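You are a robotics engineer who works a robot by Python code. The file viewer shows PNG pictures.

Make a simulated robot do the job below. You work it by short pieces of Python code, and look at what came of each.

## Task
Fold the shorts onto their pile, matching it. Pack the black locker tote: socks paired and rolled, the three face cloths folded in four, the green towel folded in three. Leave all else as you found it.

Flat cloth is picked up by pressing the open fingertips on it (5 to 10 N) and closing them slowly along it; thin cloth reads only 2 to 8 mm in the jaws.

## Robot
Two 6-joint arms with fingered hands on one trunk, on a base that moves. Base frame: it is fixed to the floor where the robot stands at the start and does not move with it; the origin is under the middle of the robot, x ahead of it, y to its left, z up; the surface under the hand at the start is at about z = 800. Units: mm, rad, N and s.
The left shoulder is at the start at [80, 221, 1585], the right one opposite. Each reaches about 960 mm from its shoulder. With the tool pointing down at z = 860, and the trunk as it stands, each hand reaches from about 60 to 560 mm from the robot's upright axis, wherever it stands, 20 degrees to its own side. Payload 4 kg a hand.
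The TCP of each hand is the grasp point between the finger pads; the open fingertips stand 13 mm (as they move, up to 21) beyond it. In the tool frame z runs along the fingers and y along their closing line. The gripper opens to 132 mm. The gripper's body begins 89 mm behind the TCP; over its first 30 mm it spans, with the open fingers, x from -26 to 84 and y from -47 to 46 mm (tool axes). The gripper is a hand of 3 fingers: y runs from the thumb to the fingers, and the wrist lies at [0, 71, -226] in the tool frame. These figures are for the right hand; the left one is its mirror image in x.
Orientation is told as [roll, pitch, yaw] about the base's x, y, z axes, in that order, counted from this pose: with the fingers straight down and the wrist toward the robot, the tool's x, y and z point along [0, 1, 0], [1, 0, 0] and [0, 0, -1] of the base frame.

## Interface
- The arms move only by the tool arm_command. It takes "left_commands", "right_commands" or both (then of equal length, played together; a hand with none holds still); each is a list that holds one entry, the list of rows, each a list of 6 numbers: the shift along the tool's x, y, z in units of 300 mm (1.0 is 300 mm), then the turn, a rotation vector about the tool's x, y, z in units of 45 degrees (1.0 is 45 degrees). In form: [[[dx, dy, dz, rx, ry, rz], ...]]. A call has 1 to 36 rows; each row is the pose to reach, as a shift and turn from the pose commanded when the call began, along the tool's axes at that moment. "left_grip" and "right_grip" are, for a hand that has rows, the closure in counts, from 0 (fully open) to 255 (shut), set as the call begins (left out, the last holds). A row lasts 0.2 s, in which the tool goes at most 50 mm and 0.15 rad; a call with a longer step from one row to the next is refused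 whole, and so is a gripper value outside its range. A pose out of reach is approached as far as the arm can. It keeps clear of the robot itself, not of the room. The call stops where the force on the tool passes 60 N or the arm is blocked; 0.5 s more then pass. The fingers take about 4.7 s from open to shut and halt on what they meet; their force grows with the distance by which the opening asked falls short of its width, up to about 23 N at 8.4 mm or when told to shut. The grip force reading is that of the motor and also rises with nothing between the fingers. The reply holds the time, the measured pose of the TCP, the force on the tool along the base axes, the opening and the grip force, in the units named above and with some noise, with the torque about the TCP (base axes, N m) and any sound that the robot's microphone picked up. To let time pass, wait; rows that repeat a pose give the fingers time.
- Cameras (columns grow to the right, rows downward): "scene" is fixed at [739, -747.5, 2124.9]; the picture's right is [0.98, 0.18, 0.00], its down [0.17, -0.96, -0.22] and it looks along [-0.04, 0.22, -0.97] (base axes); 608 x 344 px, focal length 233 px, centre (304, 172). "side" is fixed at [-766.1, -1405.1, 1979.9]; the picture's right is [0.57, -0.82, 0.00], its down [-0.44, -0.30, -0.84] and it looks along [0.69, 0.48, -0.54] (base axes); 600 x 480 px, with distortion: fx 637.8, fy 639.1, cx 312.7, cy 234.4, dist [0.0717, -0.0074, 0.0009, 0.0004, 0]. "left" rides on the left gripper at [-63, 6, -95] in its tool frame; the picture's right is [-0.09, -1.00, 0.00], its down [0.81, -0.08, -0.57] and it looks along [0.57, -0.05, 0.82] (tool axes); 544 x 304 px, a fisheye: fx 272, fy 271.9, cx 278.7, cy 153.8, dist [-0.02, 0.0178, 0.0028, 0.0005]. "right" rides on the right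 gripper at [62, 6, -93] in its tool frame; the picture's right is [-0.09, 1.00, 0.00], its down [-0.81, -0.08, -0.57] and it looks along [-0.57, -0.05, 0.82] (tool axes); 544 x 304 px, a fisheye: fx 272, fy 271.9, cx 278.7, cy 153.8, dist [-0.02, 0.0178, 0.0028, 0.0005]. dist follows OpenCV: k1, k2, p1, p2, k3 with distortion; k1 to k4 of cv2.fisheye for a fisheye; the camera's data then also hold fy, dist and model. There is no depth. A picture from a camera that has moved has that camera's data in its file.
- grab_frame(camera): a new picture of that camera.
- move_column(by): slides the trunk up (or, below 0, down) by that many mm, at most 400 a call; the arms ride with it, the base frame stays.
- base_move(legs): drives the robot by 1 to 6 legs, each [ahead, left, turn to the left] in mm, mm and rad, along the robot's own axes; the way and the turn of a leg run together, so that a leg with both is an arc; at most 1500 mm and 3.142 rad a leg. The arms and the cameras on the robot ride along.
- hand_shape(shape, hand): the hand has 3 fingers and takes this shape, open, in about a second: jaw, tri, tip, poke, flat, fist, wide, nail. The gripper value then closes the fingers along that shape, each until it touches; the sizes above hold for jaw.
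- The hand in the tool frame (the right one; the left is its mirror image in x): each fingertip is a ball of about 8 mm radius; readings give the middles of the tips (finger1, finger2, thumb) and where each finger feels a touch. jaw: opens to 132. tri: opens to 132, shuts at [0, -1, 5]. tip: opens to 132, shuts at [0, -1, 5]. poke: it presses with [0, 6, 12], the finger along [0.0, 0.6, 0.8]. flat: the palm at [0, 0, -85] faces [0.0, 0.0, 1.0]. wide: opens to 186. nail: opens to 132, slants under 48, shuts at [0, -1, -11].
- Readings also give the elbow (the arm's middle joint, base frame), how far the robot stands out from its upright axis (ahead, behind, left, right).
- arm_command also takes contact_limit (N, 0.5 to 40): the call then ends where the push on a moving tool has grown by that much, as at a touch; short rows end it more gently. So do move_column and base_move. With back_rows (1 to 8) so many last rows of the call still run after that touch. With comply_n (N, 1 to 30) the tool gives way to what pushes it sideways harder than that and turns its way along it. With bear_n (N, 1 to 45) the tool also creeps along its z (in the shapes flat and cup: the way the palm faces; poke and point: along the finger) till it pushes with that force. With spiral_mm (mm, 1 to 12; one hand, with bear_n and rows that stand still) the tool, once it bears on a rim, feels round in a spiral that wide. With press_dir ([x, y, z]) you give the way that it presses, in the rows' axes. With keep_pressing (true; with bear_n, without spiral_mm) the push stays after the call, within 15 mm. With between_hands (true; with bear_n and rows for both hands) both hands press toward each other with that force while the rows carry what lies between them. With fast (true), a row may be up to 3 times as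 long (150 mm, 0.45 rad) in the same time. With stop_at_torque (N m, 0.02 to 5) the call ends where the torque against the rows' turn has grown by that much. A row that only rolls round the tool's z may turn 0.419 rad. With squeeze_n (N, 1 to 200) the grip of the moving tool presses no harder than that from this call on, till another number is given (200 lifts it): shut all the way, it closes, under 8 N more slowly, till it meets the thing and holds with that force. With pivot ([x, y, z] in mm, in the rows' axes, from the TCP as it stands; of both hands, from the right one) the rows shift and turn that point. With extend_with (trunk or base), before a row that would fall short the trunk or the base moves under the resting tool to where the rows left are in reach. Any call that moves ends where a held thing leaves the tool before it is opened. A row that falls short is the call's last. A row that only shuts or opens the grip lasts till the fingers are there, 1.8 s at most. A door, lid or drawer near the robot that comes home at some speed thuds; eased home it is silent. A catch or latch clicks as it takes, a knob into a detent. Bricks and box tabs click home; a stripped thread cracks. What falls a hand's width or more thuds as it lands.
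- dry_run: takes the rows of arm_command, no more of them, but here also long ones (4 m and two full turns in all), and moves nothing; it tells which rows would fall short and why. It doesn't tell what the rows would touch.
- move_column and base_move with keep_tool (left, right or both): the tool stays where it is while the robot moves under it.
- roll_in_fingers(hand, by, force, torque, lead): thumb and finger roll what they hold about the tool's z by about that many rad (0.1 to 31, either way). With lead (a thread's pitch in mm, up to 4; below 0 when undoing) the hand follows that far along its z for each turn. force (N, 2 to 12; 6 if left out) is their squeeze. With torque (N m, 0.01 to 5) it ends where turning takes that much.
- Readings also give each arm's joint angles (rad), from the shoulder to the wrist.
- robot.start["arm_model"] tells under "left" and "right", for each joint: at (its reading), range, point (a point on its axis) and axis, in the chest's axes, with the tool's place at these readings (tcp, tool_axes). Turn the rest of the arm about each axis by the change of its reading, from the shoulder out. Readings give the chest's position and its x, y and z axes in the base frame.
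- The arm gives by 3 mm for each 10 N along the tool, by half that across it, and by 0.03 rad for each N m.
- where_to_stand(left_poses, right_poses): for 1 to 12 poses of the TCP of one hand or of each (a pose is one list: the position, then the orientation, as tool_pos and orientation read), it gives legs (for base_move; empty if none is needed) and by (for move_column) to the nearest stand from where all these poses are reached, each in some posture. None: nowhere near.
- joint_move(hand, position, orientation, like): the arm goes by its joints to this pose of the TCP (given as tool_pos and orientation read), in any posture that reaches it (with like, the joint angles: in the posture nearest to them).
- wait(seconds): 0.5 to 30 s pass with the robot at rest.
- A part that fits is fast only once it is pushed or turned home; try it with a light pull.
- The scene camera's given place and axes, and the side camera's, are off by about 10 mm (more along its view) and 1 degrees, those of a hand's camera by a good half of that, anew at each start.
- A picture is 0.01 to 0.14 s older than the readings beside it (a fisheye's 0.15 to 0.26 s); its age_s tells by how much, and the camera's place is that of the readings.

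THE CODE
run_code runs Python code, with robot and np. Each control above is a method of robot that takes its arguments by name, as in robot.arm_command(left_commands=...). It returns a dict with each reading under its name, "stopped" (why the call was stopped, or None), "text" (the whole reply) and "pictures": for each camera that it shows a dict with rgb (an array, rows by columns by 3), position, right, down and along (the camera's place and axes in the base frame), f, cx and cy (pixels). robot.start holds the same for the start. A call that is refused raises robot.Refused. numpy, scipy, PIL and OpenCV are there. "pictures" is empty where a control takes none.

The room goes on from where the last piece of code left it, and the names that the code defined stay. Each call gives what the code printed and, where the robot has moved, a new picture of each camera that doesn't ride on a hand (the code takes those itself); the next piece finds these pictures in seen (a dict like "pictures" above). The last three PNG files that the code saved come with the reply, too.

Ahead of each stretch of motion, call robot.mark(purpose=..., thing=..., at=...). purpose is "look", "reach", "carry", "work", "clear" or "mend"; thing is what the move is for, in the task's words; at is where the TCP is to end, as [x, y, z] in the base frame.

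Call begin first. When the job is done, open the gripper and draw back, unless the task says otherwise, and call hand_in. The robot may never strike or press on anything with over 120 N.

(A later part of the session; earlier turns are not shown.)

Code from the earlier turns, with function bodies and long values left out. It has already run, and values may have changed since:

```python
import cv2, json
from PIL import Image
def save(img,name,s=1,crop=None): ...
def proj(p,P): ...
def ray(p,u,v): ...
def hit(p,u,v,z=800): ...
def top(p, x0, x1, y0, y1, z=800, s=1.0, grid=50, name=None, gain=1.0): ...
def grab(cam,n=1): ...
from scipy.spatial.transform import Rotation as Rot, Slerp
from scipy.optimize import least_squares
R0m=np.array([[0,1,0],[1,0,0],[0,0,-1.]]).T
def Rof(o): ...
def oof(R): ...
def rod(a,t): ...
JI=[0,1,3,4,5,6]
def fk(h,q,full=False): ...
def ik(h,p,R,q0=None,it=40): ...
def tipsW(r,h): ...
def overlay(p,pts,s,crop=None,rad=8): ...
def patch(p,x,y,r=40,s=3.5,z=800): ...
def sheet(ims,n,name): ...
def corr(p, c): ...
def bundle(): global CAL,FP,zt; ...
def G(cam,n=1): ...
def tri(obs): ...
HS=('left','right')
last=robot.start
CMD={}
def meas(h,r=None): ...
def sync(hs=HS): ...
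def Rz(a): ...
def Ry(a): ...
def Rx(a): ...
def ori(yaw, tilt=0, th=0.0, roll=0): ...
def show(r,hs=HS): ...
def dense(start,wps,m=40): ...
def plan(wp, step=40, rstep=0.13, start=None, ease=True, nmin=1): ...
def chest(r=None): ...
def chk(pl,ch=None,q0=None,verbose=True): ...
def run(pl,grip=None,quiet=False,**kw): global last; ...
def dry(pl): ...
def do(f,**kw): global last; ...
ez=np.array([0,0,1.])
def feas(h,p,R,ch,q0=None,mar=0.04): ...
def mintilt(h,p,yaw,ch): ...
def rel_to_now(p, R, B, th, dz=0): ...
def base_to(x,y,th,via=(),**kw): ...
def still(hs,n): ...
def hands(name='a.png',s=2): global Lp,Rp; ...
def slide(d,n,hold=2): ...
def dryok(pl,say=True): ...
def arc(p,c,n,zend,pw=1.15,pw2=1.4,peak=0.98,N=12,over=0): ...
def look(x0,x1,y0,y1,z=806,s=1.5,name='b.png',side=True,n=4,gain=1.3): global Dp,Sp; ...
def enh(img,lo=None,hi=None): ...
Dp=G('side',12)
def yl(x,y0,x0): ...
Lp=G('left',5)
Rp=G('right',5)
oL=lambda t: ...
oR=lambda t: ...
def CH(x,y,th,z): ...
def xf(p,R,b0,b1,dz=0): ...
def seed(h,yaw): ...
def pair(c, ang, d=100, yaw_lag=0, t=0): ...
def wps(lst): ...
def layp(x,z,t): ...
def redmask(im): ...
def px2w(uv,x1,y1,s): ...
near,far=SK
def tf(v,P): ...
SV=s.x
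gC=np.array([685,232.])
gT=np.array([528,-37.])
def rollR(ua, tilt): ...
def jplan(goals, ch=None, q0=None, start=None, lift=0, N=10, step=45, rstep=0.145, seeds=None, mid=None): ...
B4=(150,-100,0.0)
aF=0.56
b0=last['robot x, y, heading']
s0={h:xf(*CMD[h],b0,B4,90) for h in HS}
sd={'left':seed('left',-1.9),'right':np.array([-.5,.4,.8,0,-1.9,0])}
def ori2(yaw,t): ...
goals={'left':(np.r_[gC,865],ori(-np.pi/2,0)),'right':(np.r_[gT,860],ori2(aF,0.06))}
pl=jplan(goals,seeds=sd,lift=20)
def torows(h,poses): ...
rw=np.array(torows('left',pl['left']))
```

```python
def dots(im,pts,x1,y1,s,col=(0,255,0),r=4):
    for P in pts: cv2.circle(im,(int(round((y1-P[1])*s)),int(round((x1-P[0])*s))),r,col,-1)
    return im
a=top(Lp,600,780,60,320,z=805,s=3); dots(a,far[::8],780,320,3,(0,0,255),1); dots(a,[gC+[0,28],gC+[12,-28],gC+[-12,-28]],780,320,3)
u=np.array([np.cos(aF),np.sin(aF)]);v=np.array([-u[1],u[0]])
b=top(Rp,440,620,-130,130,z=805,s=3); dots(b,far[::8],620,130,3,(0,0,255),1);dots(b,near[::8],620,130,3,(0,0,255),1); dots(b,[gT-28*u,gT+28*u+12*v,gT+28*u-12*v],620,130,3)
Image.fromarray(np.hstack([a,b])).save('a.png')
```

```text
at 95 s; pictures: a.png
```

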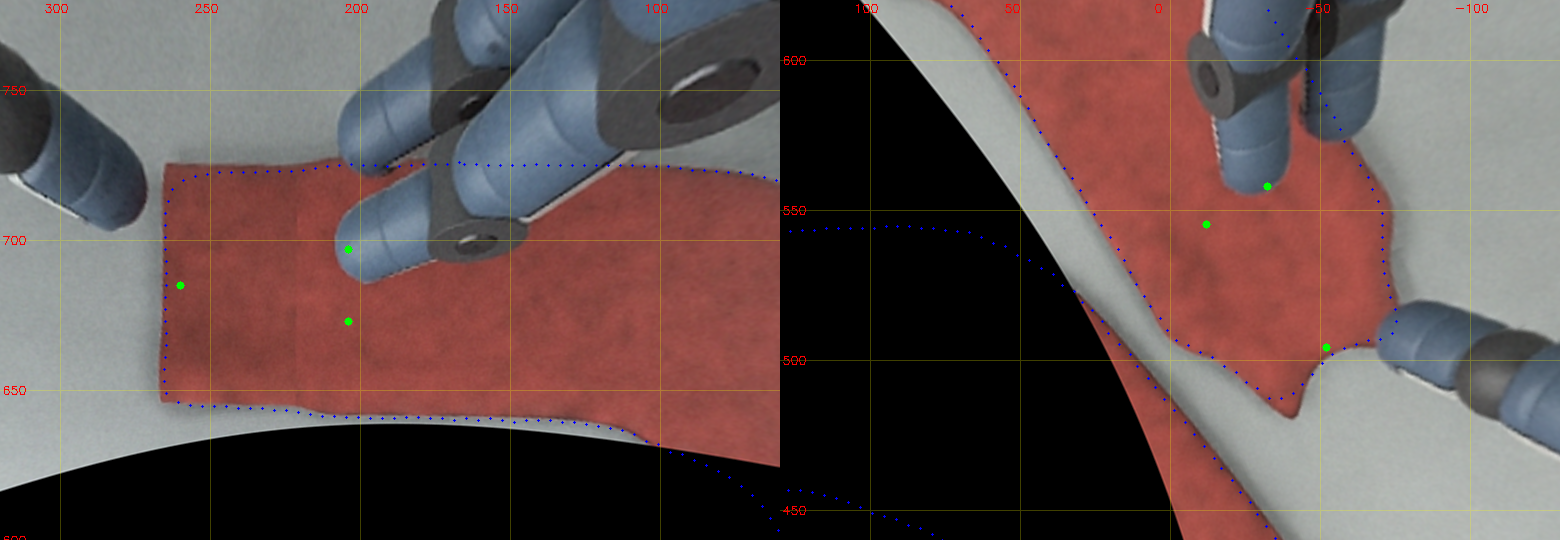

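```python
gC=np.array([685,228.]); gT=np.array([528,-37.])+8*u
pl=plan({'left':[(np.r_[gC,823],ori(-np.pi/2,0))],'right':[(np.r_[gT,823],ori(aF,0))]},step=20)
run(pl,quiet=True); run(still(HS,4),bear_n=7)
run(slide({'left':[0,-14,0],'right':np.r_[14*u,0]},7,2),grip={'left':255,'right':255},bear_n=7)
hands()
```

```text
t 97.9 stopped None base [152.7, -98.2, -0.005] chest z 1555.3
  left [685.5, 228.3, 815.9] [0.003, 0.002, -1.574] F [-1.4, 0.4, 7.7] w 38.6 gf 0.0 tips [[-11.8, 26.7, 4.9], [12.8, 27.3, 4.7], [-0.1, -29.6, 3.6]]
  right [534.3, -31.8, 815.5] [-0.002, -0.003, 0.562] F [-0.1, -1.0, 4.9] w 38.8 gf 0.0 tips [[12.1, 26.6, 5.1], [-12.3, 26.7, 4.3], [0.1, -29.5, 4.3]]
   left_mean force [-0.77, 0.23, 2.86]
   right_mean force [0.25, -0.52, 1.32]
   left joints allow a turn about the tool's z of [1.222, -0.698]
   right joints allow a turn about the tool's z of [2.793, -3.142]
t 100.3 stopped None base [152.7, -98.2, -0.005] chest z 1555.1
  left [686.2, 214.1, 816.2] [0.003, 0.002, -1.574] F [0.0, 0.3, 7.2] w 0.0 gf 22.8 tips [[-11.9, 4.5, 4.0], [12.2, 4.6, 5.9], [0.4, -8.9, 3.7]]
  right [547.9, -23.3, 816.2] [-0.002, -0.003, 0.562] F [0.5, 0.3, 7.9] w 0.0 gf 23.0 tips [[12.0, 6.8, 5.8], [-12.1, 5.9, 5.8], [-0.4, -8.8, 4.7]]
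   left_mean force [-0.35, -0.53, 8.58]
   right_mean force [0.09, 0.39, 7.98]
   left joints allow a turn about the tool's z of [1.222, -0.698]
   right joints allow a turn about the tool's z of [2.793, -3.142]
at 100 s; pictures: scene, side, a.png
```

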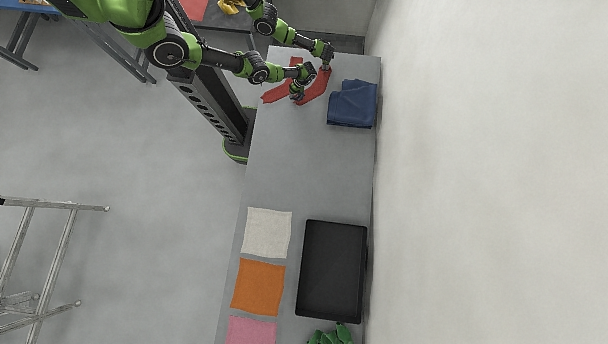

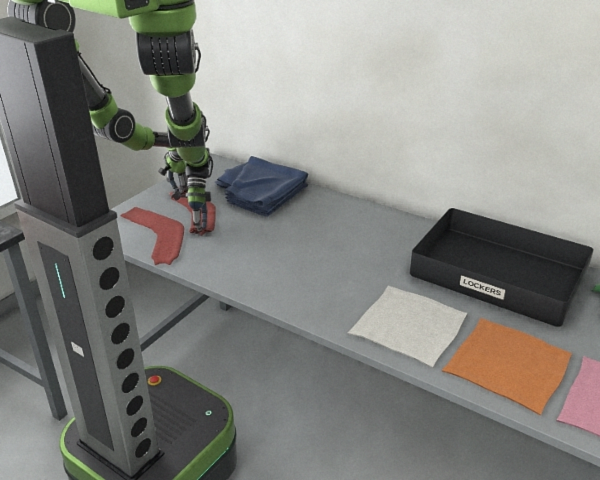

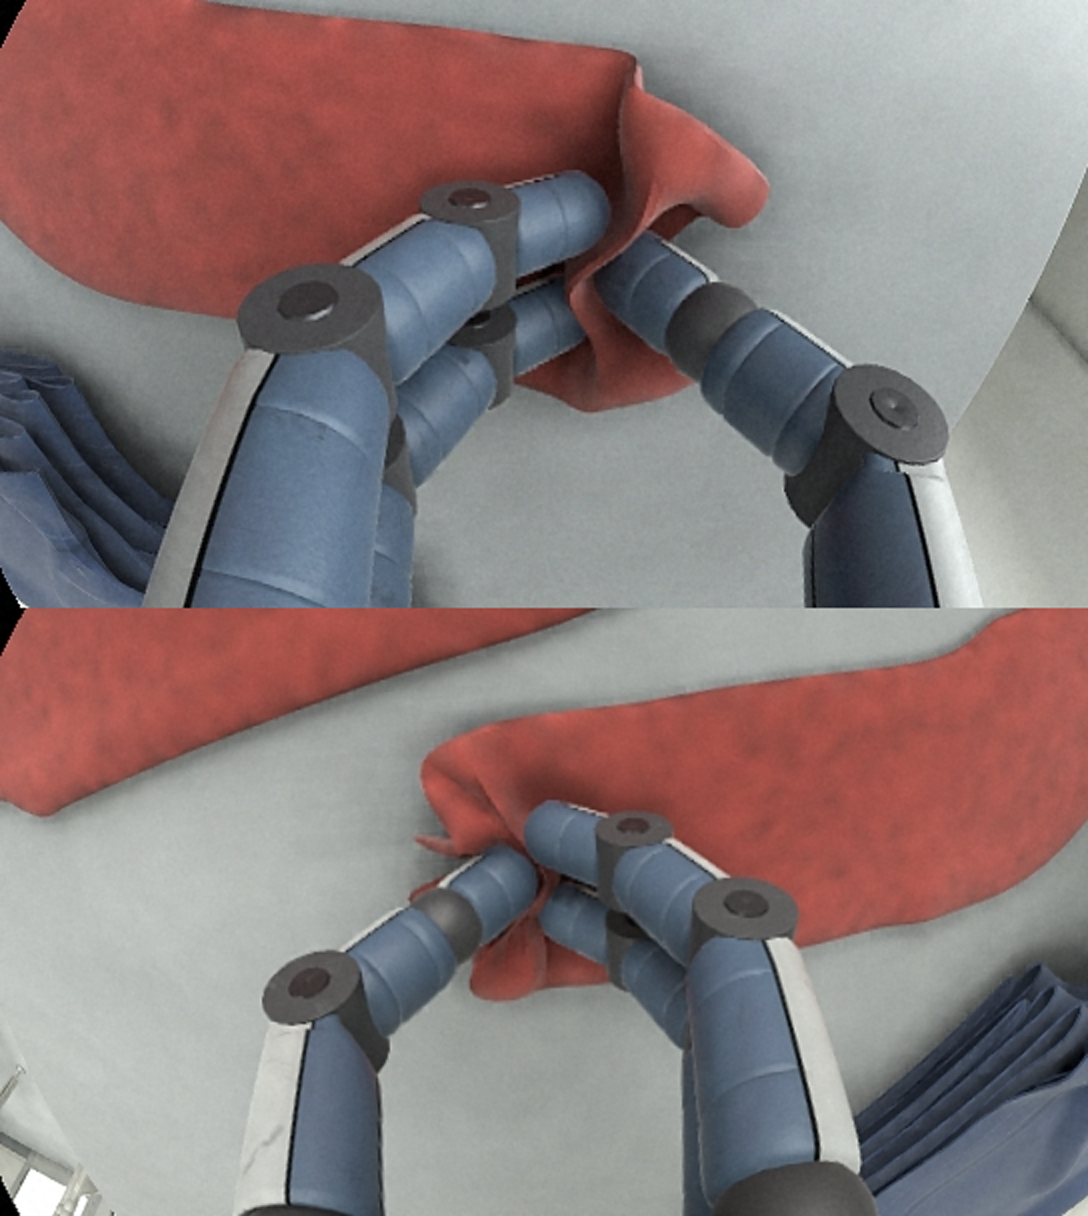

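```python
pC=meas('left')[0][:2].copy(); pT=meas('right')[0][:2].copy(); tC,tT=tf(SV,np.array([pC,pT])); print(tC,tT)
robot.mark(purpose='carry',thing='socks',at=[float(tT[0]),float(tT[1]),826])
pl=plan({'left':[(np.r_[pC,850],ori(-np.pi/2,0)),(np.r_[pC+[-5,0],905],ori(-np.pi/2+.03,0))],'right':[(np.r_[pT,850],ori2(aF,0.04)),(np.r_[pT+[-3,0],905],ori2(aF+.03,0.24))]},step=20); chk(pl)
if dryok(pl):
    run(pl); hands(); look(280,800,-150,330,z=805,s=1.8)
```

```text
[496.01319917 222.99919025] [379.13448503 -25.64717747]
left n 6 maxerr [0.01 0.  ] bad [] margins [1.83 1.37 0.83 2.12 0.51 1.48] maxdq 0.11 wrist xmax 686.0 elbow zmin 1197.0 min|q5| 1.26
right n 6 maxerr [0.01 0.  ] bad [] margins [1.13 1.34 0.49 2.76 0.03 2.84] maxdq 0.22 wrist xmax 606.0 elbow zmin 1194.0 min|q5| 1.73
arms apart min 135 at 1
t 103.0 stopped None base [152.7, -98.2, -0.005] chest z 1555.1
  left [679.5, 214.2, 904.2] [0.003, -0.002, -1.543] F [-0.3, 0.3, -0.7] w 0.0 gf 22.5 tips [[-11.9, 4.5, 4.0], [11.8, 5.0, 4.8], [0.1, -7.2, 3.2]]
  right [542.2, -24.6, 903.6] [-0.004, -0.239, 0.593] F [0.2, -0.2, -0.9] w 0.0 gf 22.8 tips [[11.6, 5.3, 4.7], [-12.4, 3.9, 5.0], [0.4, -7.6, 4.3]]
   left joints allow a turn about the tool's z of [1.222, -1.222]
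   right joints allow a turn about the tool's z of [2.793, -3.142]
at 105 s; pictures: scene, side, a.png, b.png
```

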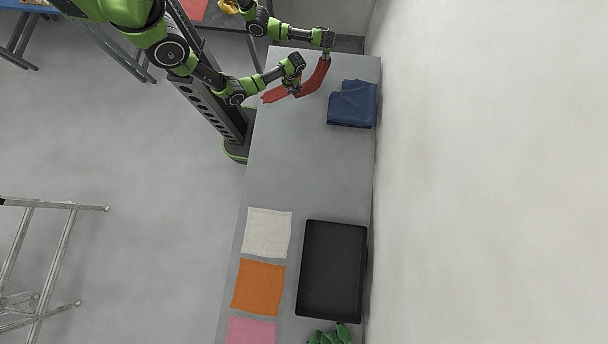

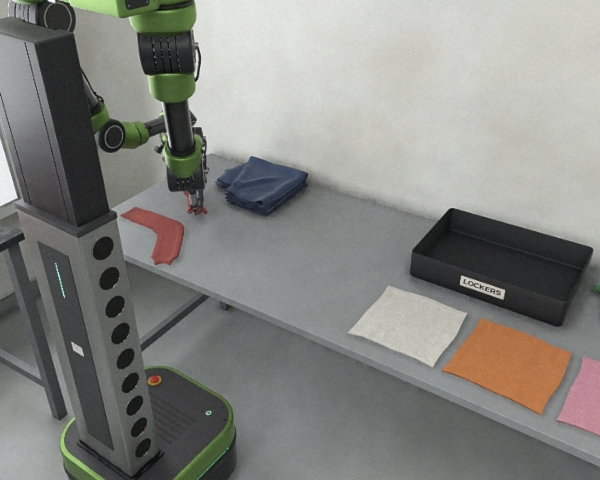

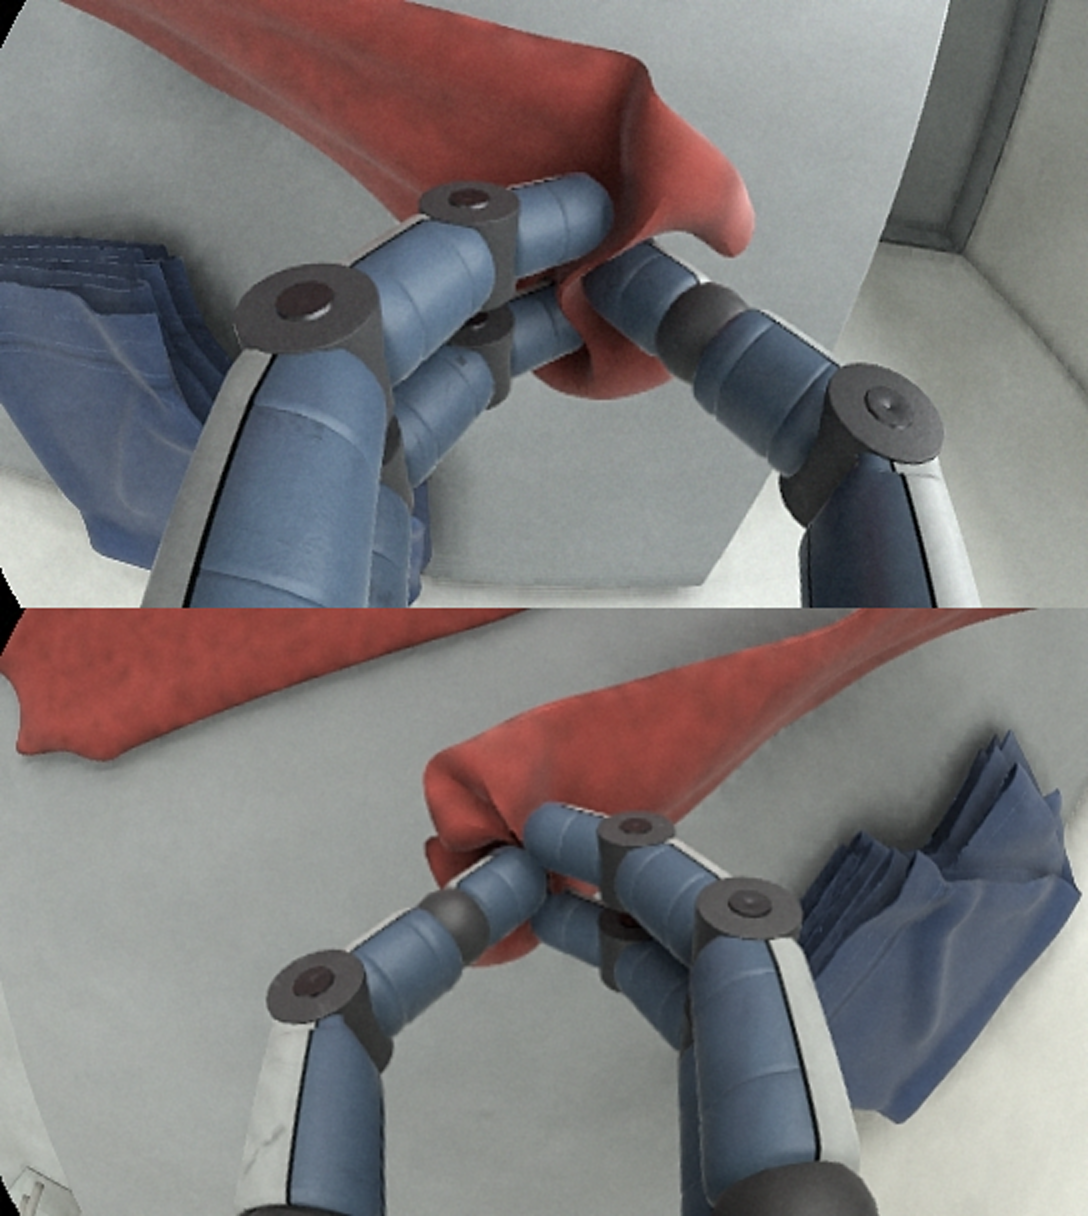

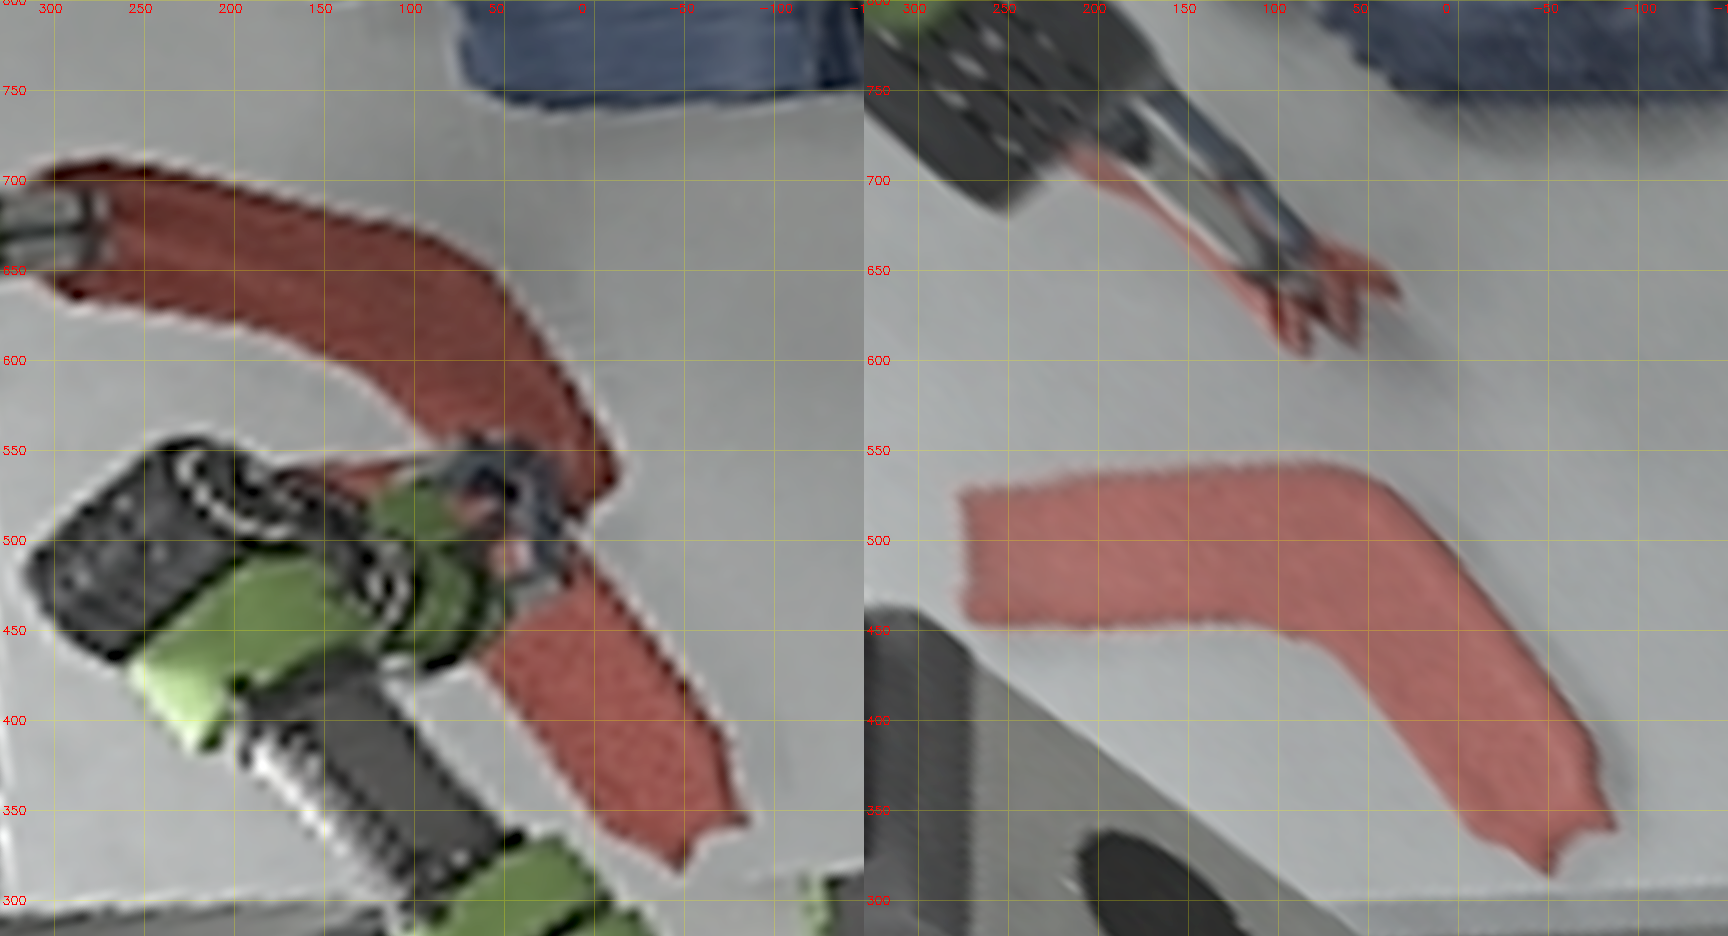

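```python
base_to(35,-145,0.0)
nn=np.array([.905,-.425]); rot=SV[2]
def sk(off,z,t): return {'left':(np.r_[tC+nn*off,z],ori(-np.pi/2+rot,0)),'right':(np.r_[tT+nn*off,z],ori2(aF+rot,t))}
pl=plan(wps([sk(30,908,.22)]),step=25); chk(pl)
if dryok(pl):
    run(pl,quiet=True); do(robot.move_column,by=-20)
    pl=plan(wps([sk(16,862,.12),sk(0,826,0)]),step=14); chk(pl)
    if dryok(pl):
        run(pl); hands(); look(280,800,-150,330,z=808,s=1.8)
```

```text
t 109.6 stopped None base [27.9, -141.8, 0.004] chest z 1555.1
  left [559.3, 170.8, 903.4] [0.002, -0.002, -1.538] F [-0.8, -0.2, 0.1] w 0.0 gf 22.7 tips [[-11.9, 4.5, 4.0], [11.8, 5.0, 4.8], [0.1, -7.2, 3.2]]
  right [423.6, -69.0, 903.4] [-0.004, -0.237, 0.599] F [0.1, -0.2, 0.0] w 0.0 gf 22.7 tips [[11.6, 5.3, 4.7], [-12.4, 3.9, 5.0], [0.4, -7.6, 4.3]]
left n 4 maxerr [0. 0.] bad [] margins [1.73 1.28 1.16 2.16 0.51 1.42] maxdq 0.04 wrist xmax 556.0 elbow zmin 1187.0 min|q5| 1.5
right n 4 maxerr [0. 0.] bad [] margins [1.05 1.34 1.22 2.77 0.01 2.81] maxdq 0.02 wrist xmax 434.0 elbow zmin 1194.0 min|q5| 1.98
arms apart min 151 at 3
t 111.9 stopped None base [27.8, -141.8, 0.004] chest z 1534.7
  left [522.1, 209.6, 889.0] [0.0, 0.004, -1.485] F [-0.3, 0.0, 0.3] w 0.0 gf 22.7 tips [[-11.9, 4.5, 4.0], [11.8, 5.0, 4.8], [0.1, -7.2, 3.2]]
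  right [405.7, -39.1, 888.8] [0.003, -0.222, 0.644] F [-0.3, -0.3, 0.1] w 0.0 gf 23.0 tips [[11.6, 5.3, 4.7], [-12.4, 3.9, 5.0], [0.4, -7.6, 4.3]]
left n 6 maxerr [0. 0.] bad [] margins [1.69 1.25 1.17 2.14 0.52 1.43] maxdq 0.04 wrist xmax 526.0 elbow zmin 1165.0 min|q5| 1.34
right n 6 maxerr [0.01 0.  ] bad [] margins [1.01 1.39 0.71 2.72 0.01 2.79] maxdq 0.13 wrist xmax 436.0 elbow zmin 1179.0 min|q5| 1.88
arms apart min 126 at 5
t 113.7 stopped None base [27.8, -141.8, 0.004] chest z 1534.8
  left [496.4, 222.7, 825.5] [0.002, -0.005, -1.478] F [0.0, 0.0, 0.2] w 0.0 gf 23.0 tips [[-11.9, 4.5, 4.0], [11.8, 5.0, 4.8], [0.1, -7.2, 3.2]]
  right [379.3, -25.3, 825.8] [-0.003, -0.004, 0.651] F [0.6, -0.3, 0.1] w 0.0 gf 22.8 tips [[11.6, 5.3, 4.7], [-12.4, 3.9, 5.0], [0.4, -7.6, 4.3]]
   left joints allow a turn about the tool's z of [1.222, -4.887]
   right joints allow a turn about the tool's z of [2.793, -3.316]
at 115 s; pictures: scene, side, a.png, b.png
```

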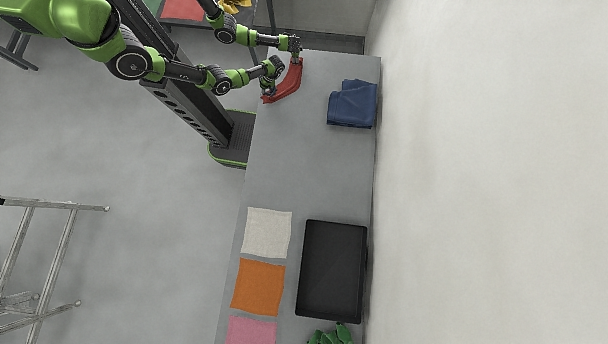

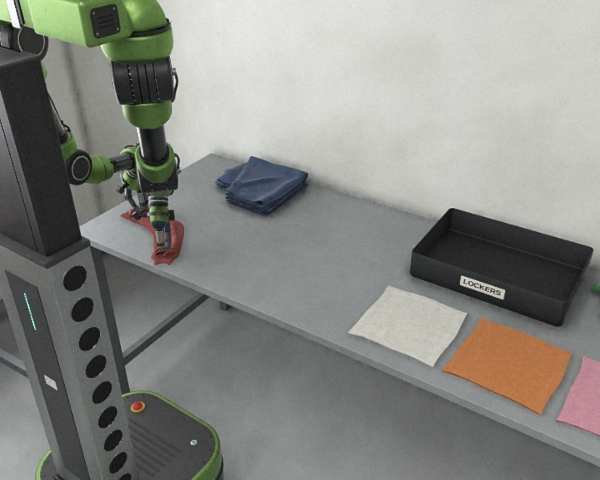

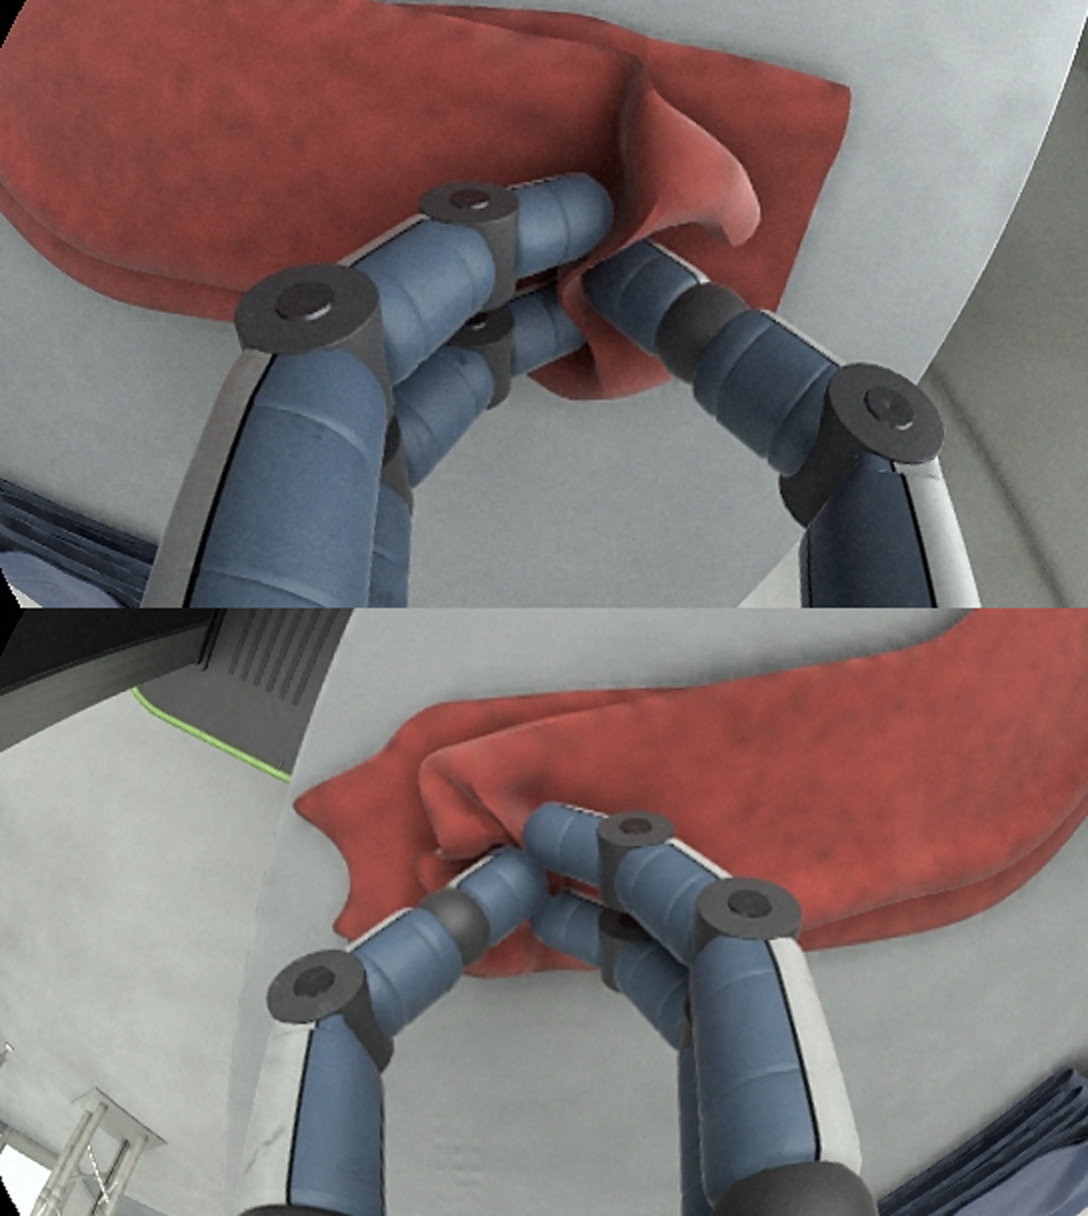

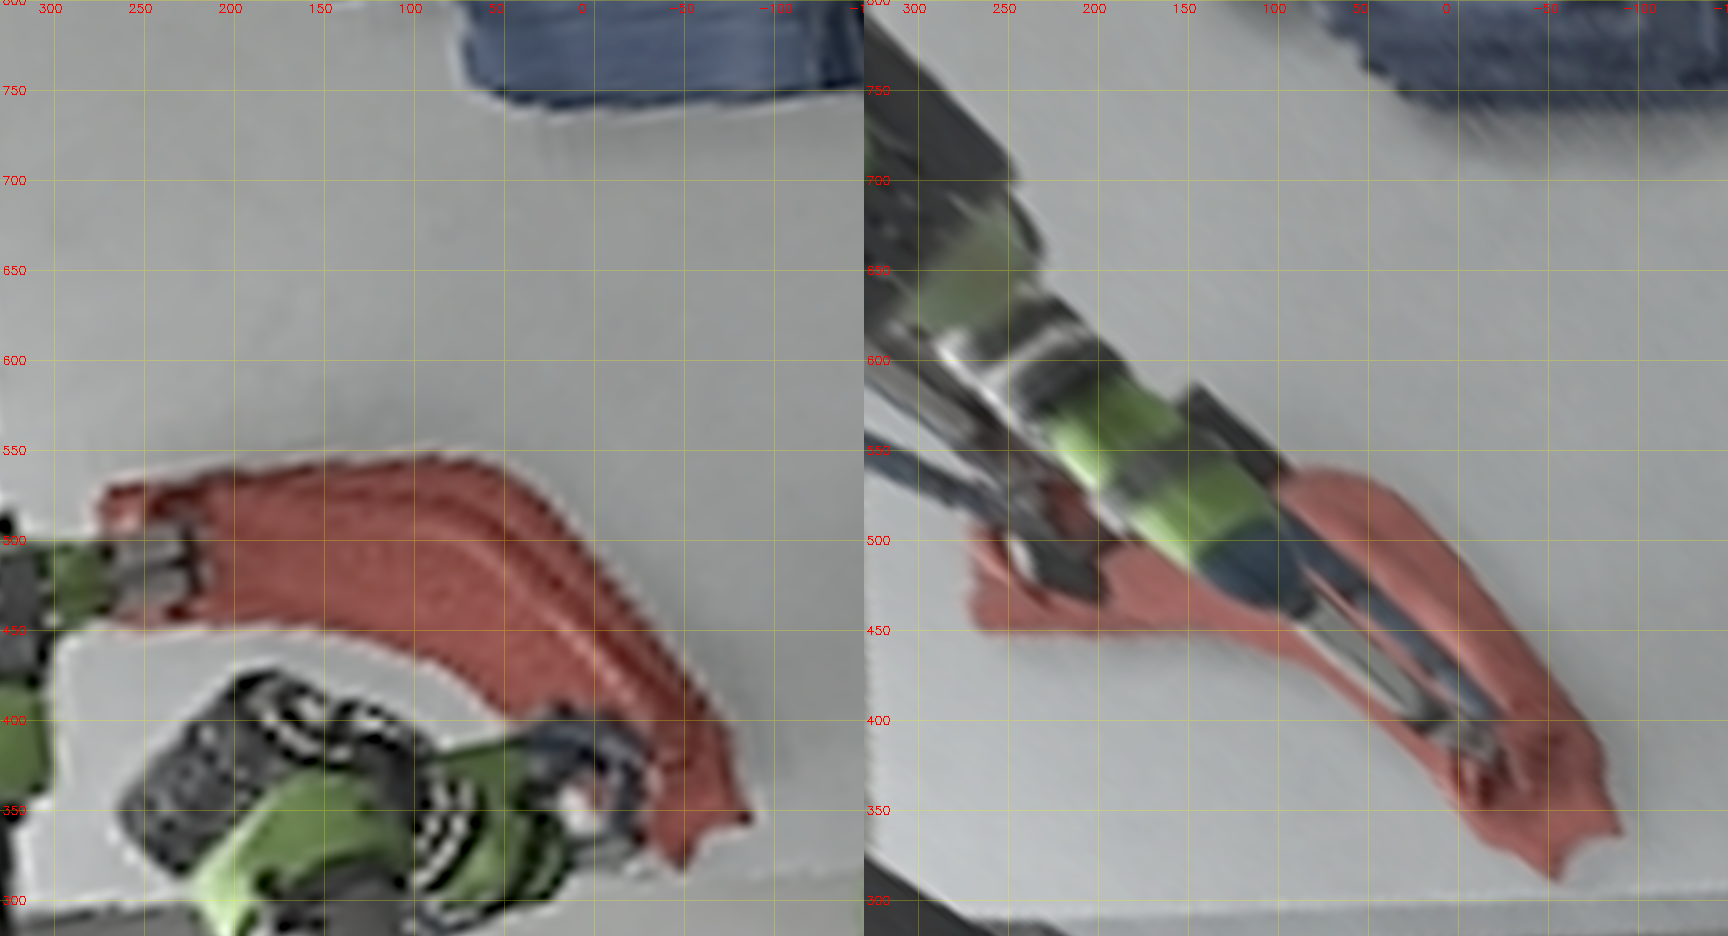

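```python
robot.mark(purpose='clear',thing='socks',at=[350,-48,870])
uT=Rz(aF+rot)[:,0]; uC=Rz(np.pi/2+rot)[:,0]
a0=slide({'left':[0,0,-4],'right':[0,0,-4]},1,0)
a={h:a0[h]+[(a0[h][-1][0]+d*(i+1)/8,a0[h][-1][1]) for i in range(8)] for h,d in(('left',uC*24),('right',-uT*24))}
b=plan({'left':[(a['left'][-1][0]+uC*8+[0,0,50],a['left'][-1][1])],'right':[(a['right'][-1][0]-uT*8+[0,0,50],ori2(aF+rot,.2))]},step=18,start={h:a[h][-1] for h in HS})
pl={h:a[h]+b[h] for h in HS}; chk(pl)
if dryok(pl):
    run(pl,grip={'left':160,'right':160}); hands(); look(280,800,-150,330,z=808,s=1.8)
```

```text
left n 13 maxerr [0.01 0.  ] bad [] margins [1.61 1.23 1.16 2.14 0.61 1.35] maxdq 0.07 wrist xmax 502.0 elbow zmin 1164.0 min|q5| 1.29
right n 13 maxerr [0.03 0.  ] bad [] margins [0.97 1.28 0.68 2.71 0.02 2.73] maxdq 0.18 wrist xmax 436.0 elbow zmin 1168.0 min|q5| 1.86
arms apart min 126 at 0
t 118.5 stopped None base [27.8, -141.8, 0.004] chest z 1534.8
  left [493.6, 255.1, 871.7] [0.002, -0.005, -1.477] F [-0.7, -0.2, -0.8] w 48.7 gf 0.1 tips [[-11.8, 33.4, 4.9], [12.0, 33.0, 4.9], [0.1, -33.2, 3.9]]
  right [353.3, -44.8, 871.9] [-0.004, -0.201, 0.651] F [-0.1, -0.1, -0.5] w 49.8 gf 0.0 tips [[12.1, 33.0, 4.4], [-12.4, 33.4, 5.1], [0.0, -33.9, 3.9]]
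   left joints allow a turn about the tool's z of [1.047, -1.222]
   right joints allow a turn about the tool's z of [2.618, -3.316]
at 119 s; pictures: scene, side, a.png, b.png
```

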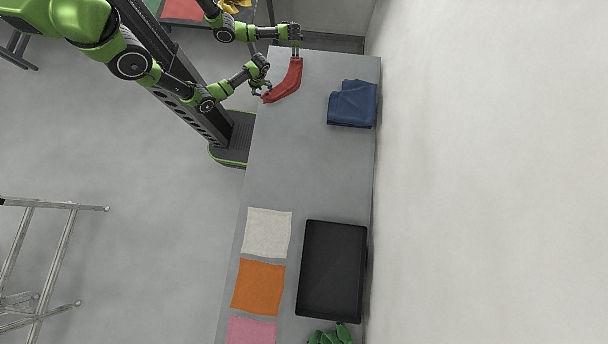

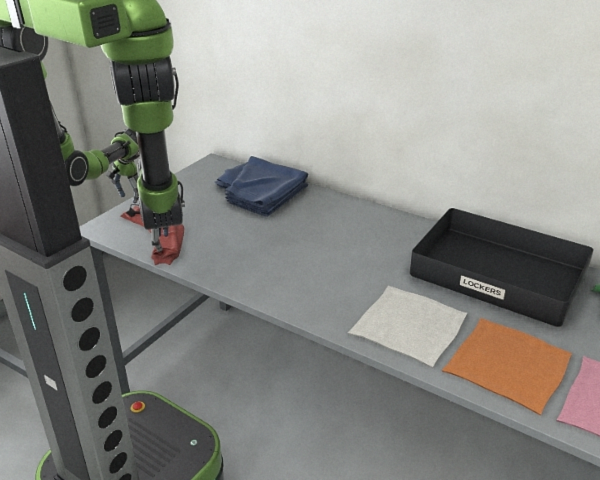

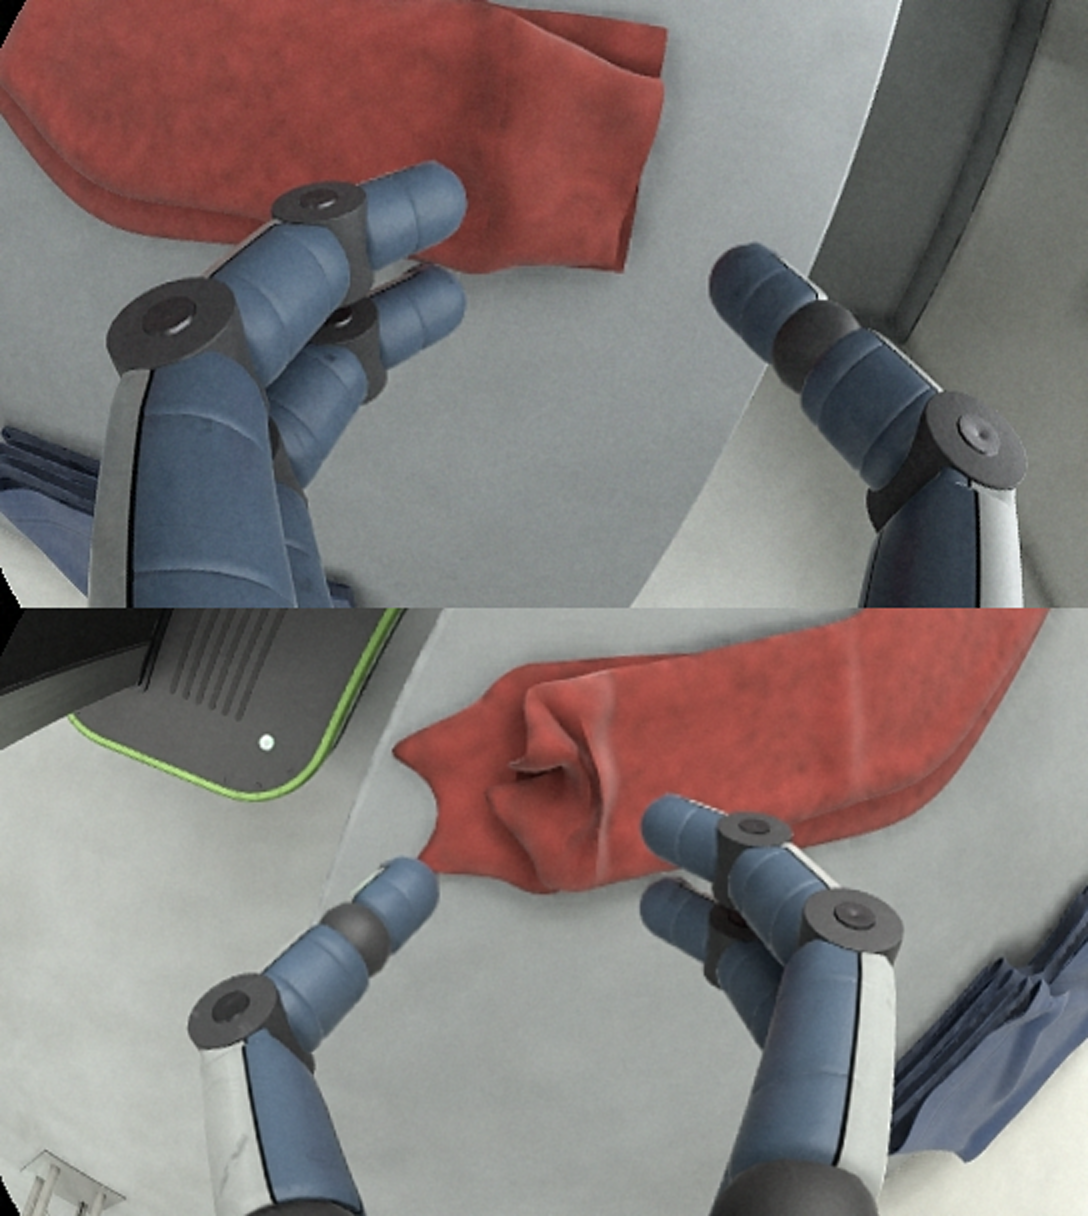

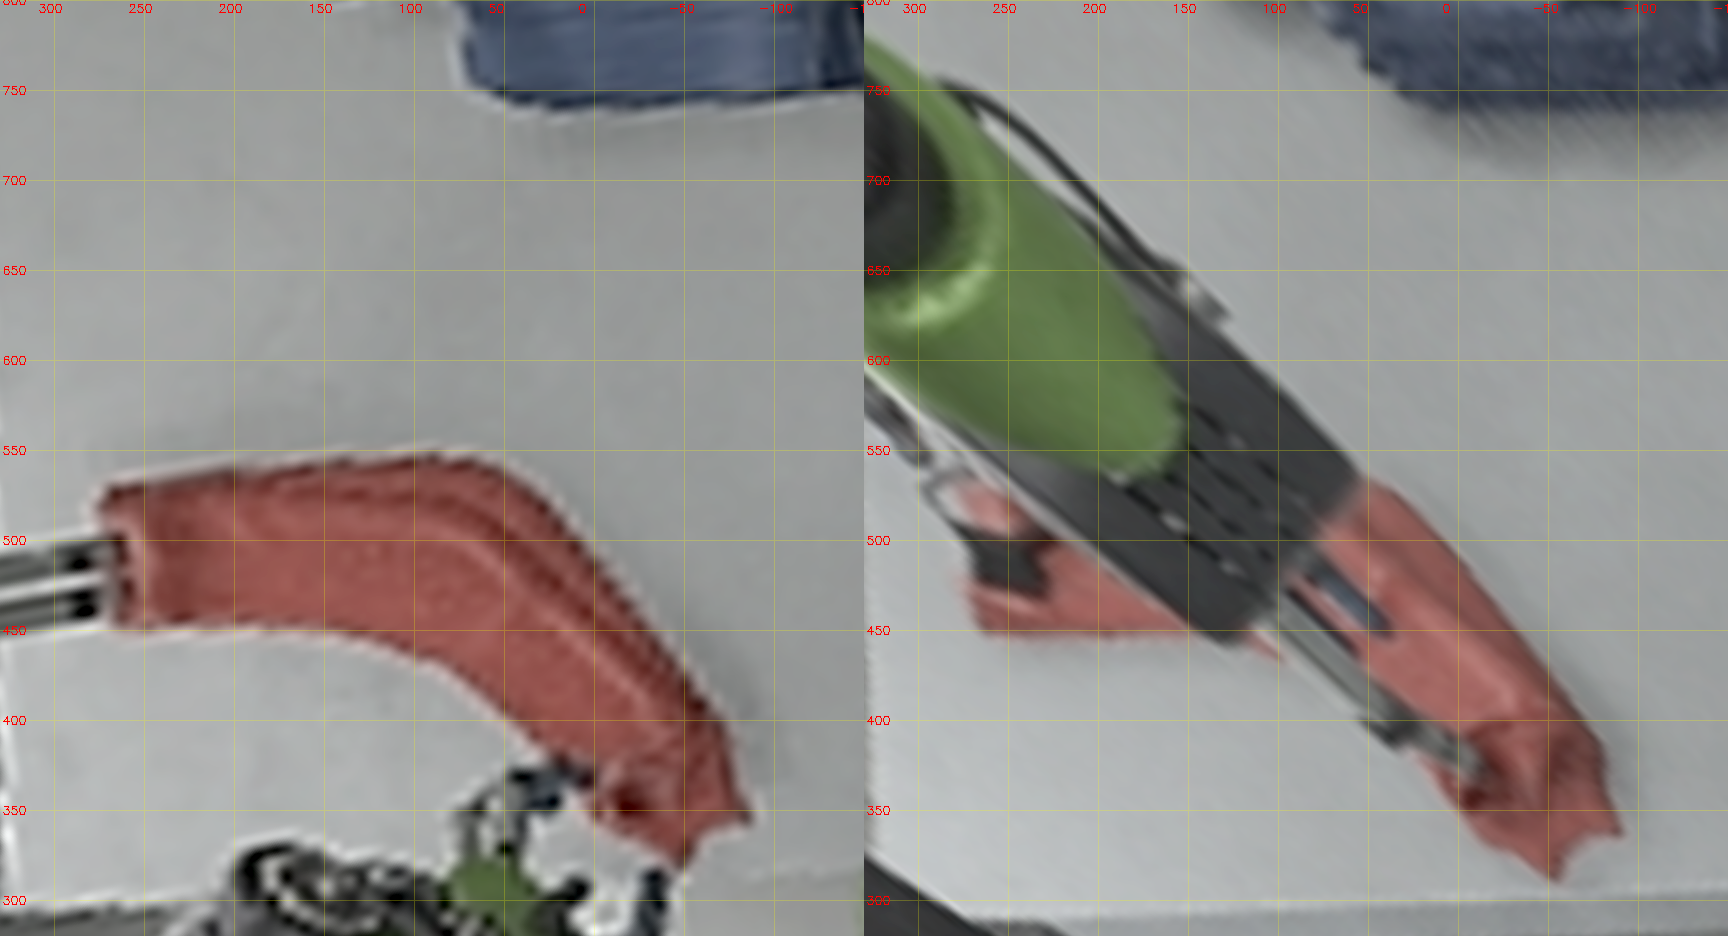

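```python
Rp=G('right',3)
a=top(Rp,290,500,-130,80,z=804,s=4,grid=25); b=top(Rp,290,500,-130,80,z=818,s=4,grid=25)
Image.fromarray(np.hstack([a,b])).save('a.png')
```

```text
at 119 s; pictures: a.png
```

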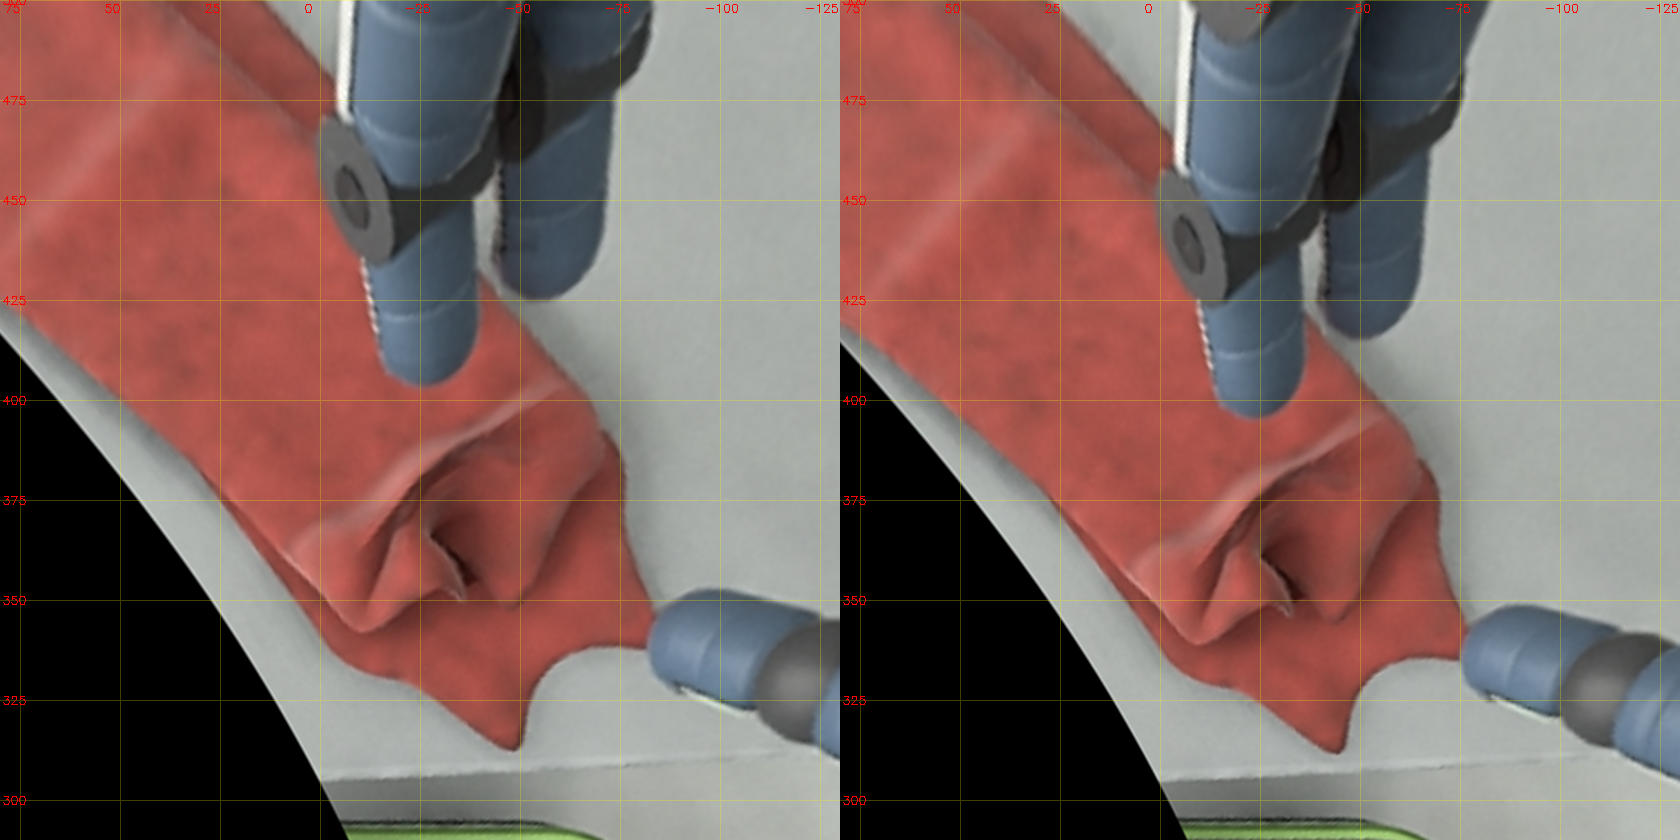

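```python
def tippose(O,ua,F,T,lat=0):
    # F,T: (s,z) of the finger and thumb tip centres along the direction ua from O
    u3=np.array([np.cos(ua),np.sin(ua),0]); v3=np.array([-u3[1],u3[0],0])
    tilt=np.arctan2(F[1]-T[1],T[0]-F[0]); R=rollR(ua,tilt)
    m=np.r_[O,0]+u3*(F[0]+T[0])/2+v3*lat+ez*(F[1]+T[1])/2
    return m-R[:,2]*4.5,R
def cnt(w): return int(np.clip(round((131.9-w)/131.9*255*0.995),0,255))
N0=np.array([334.,-59.]); UA=0.69
g=tippose(N0,UA,(6,830),(70,830))
robot.mark(purpose='reach',thing='socks',at=list(map(float,g[0])))
pl=plan({'left':[([450,120,885],rollR(1.2,0)),(g[0]+[8,12,40],g[1]),(g[0]+[0,0,12],g[1])],
         'right':[([370,-230,895],ori2(.6,.3)),([390,-400,900],ori2(.6,.3)),([400,-450,900],ori2(.6,.3))]},step=45); chk(pl)
if dryok(pl):
    run(pl,grip={'left':cnt(47)},quiet=True)
    def lcam(name='a.png',s=2.5):
        global Lp
        Lp=G('left',2); save(Lp['rgb'],name,s)
    lcam('b.png',2)
    run(plan({'left':[(g[0]-[0,0,2],g[1])]},step=10),quiet=True); run(still(['left'],4),bear_n=7)
    uu=np.array([np.cos(UA),np.sin(UA),0])
    run(slide({'left':uu*17},7,2),grip={'left':255},bear_n=7,squeeze_n=9)
    lcam('a.png',2)
```

```text
left n 11 maxerr [0.02 0.  ] bad [] margins [1.19 0.84 0.76 2.15 0.61 1.22] maxdq 0.15 wrist xmax 493.0 elbow zmin 1158.0 min|q5| 1.31
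right n 11 maxerr [3.53 0.01] bad [1, 2] margins [1.01 0.87 0.69 2.54 0.   2.06] maxdq 0.16 wrist xmax 401.0 elbow zmin 1158.0 min|q5| 1.86
arms apart min 192 at 0
t 124.1 stopped None base [27.8, -141.8, 0.004] chest z 1534.8
  left [363.8, -35.5, 824.0] [0.003, -0.002, -2.45] F [-0.7, -0.1, 0.0] w 47.0 gf 0.0 tips [[-12.1, 32.0, 4.3], [12.5, 31.4, 5.0], [0.0, -32.5, 4.0]]
   left_mean force [-0.38, -0.04, 0.16]
   right_mean force [0.0, -0.33, -0.32]
   left joints allow a turn about the tool's z of [1.047, -1.571]
t 126.6 stopped None base [27.8, -141.8, 0.004] chest z 1534.8
  left [377.1, -24.8, 817.9] [0.005, 0.0, -2.45] F [-0.7, -0.2, 6.1] w 0.0 gf 8.9 tips [[-11.7, 8.7, 5.9], [11.5, 6.3, 6.0], [0.5, -11.2, 5.0]]
   left_mean force [-1.49, -0.24, 6.26]
   right_mean force [0.1, -0.38, -0.29]
   left joints allow a turn about the tool's z of [0.873, -1.745]
at 127 s; pictures: scene, side, b.png, a.png
```

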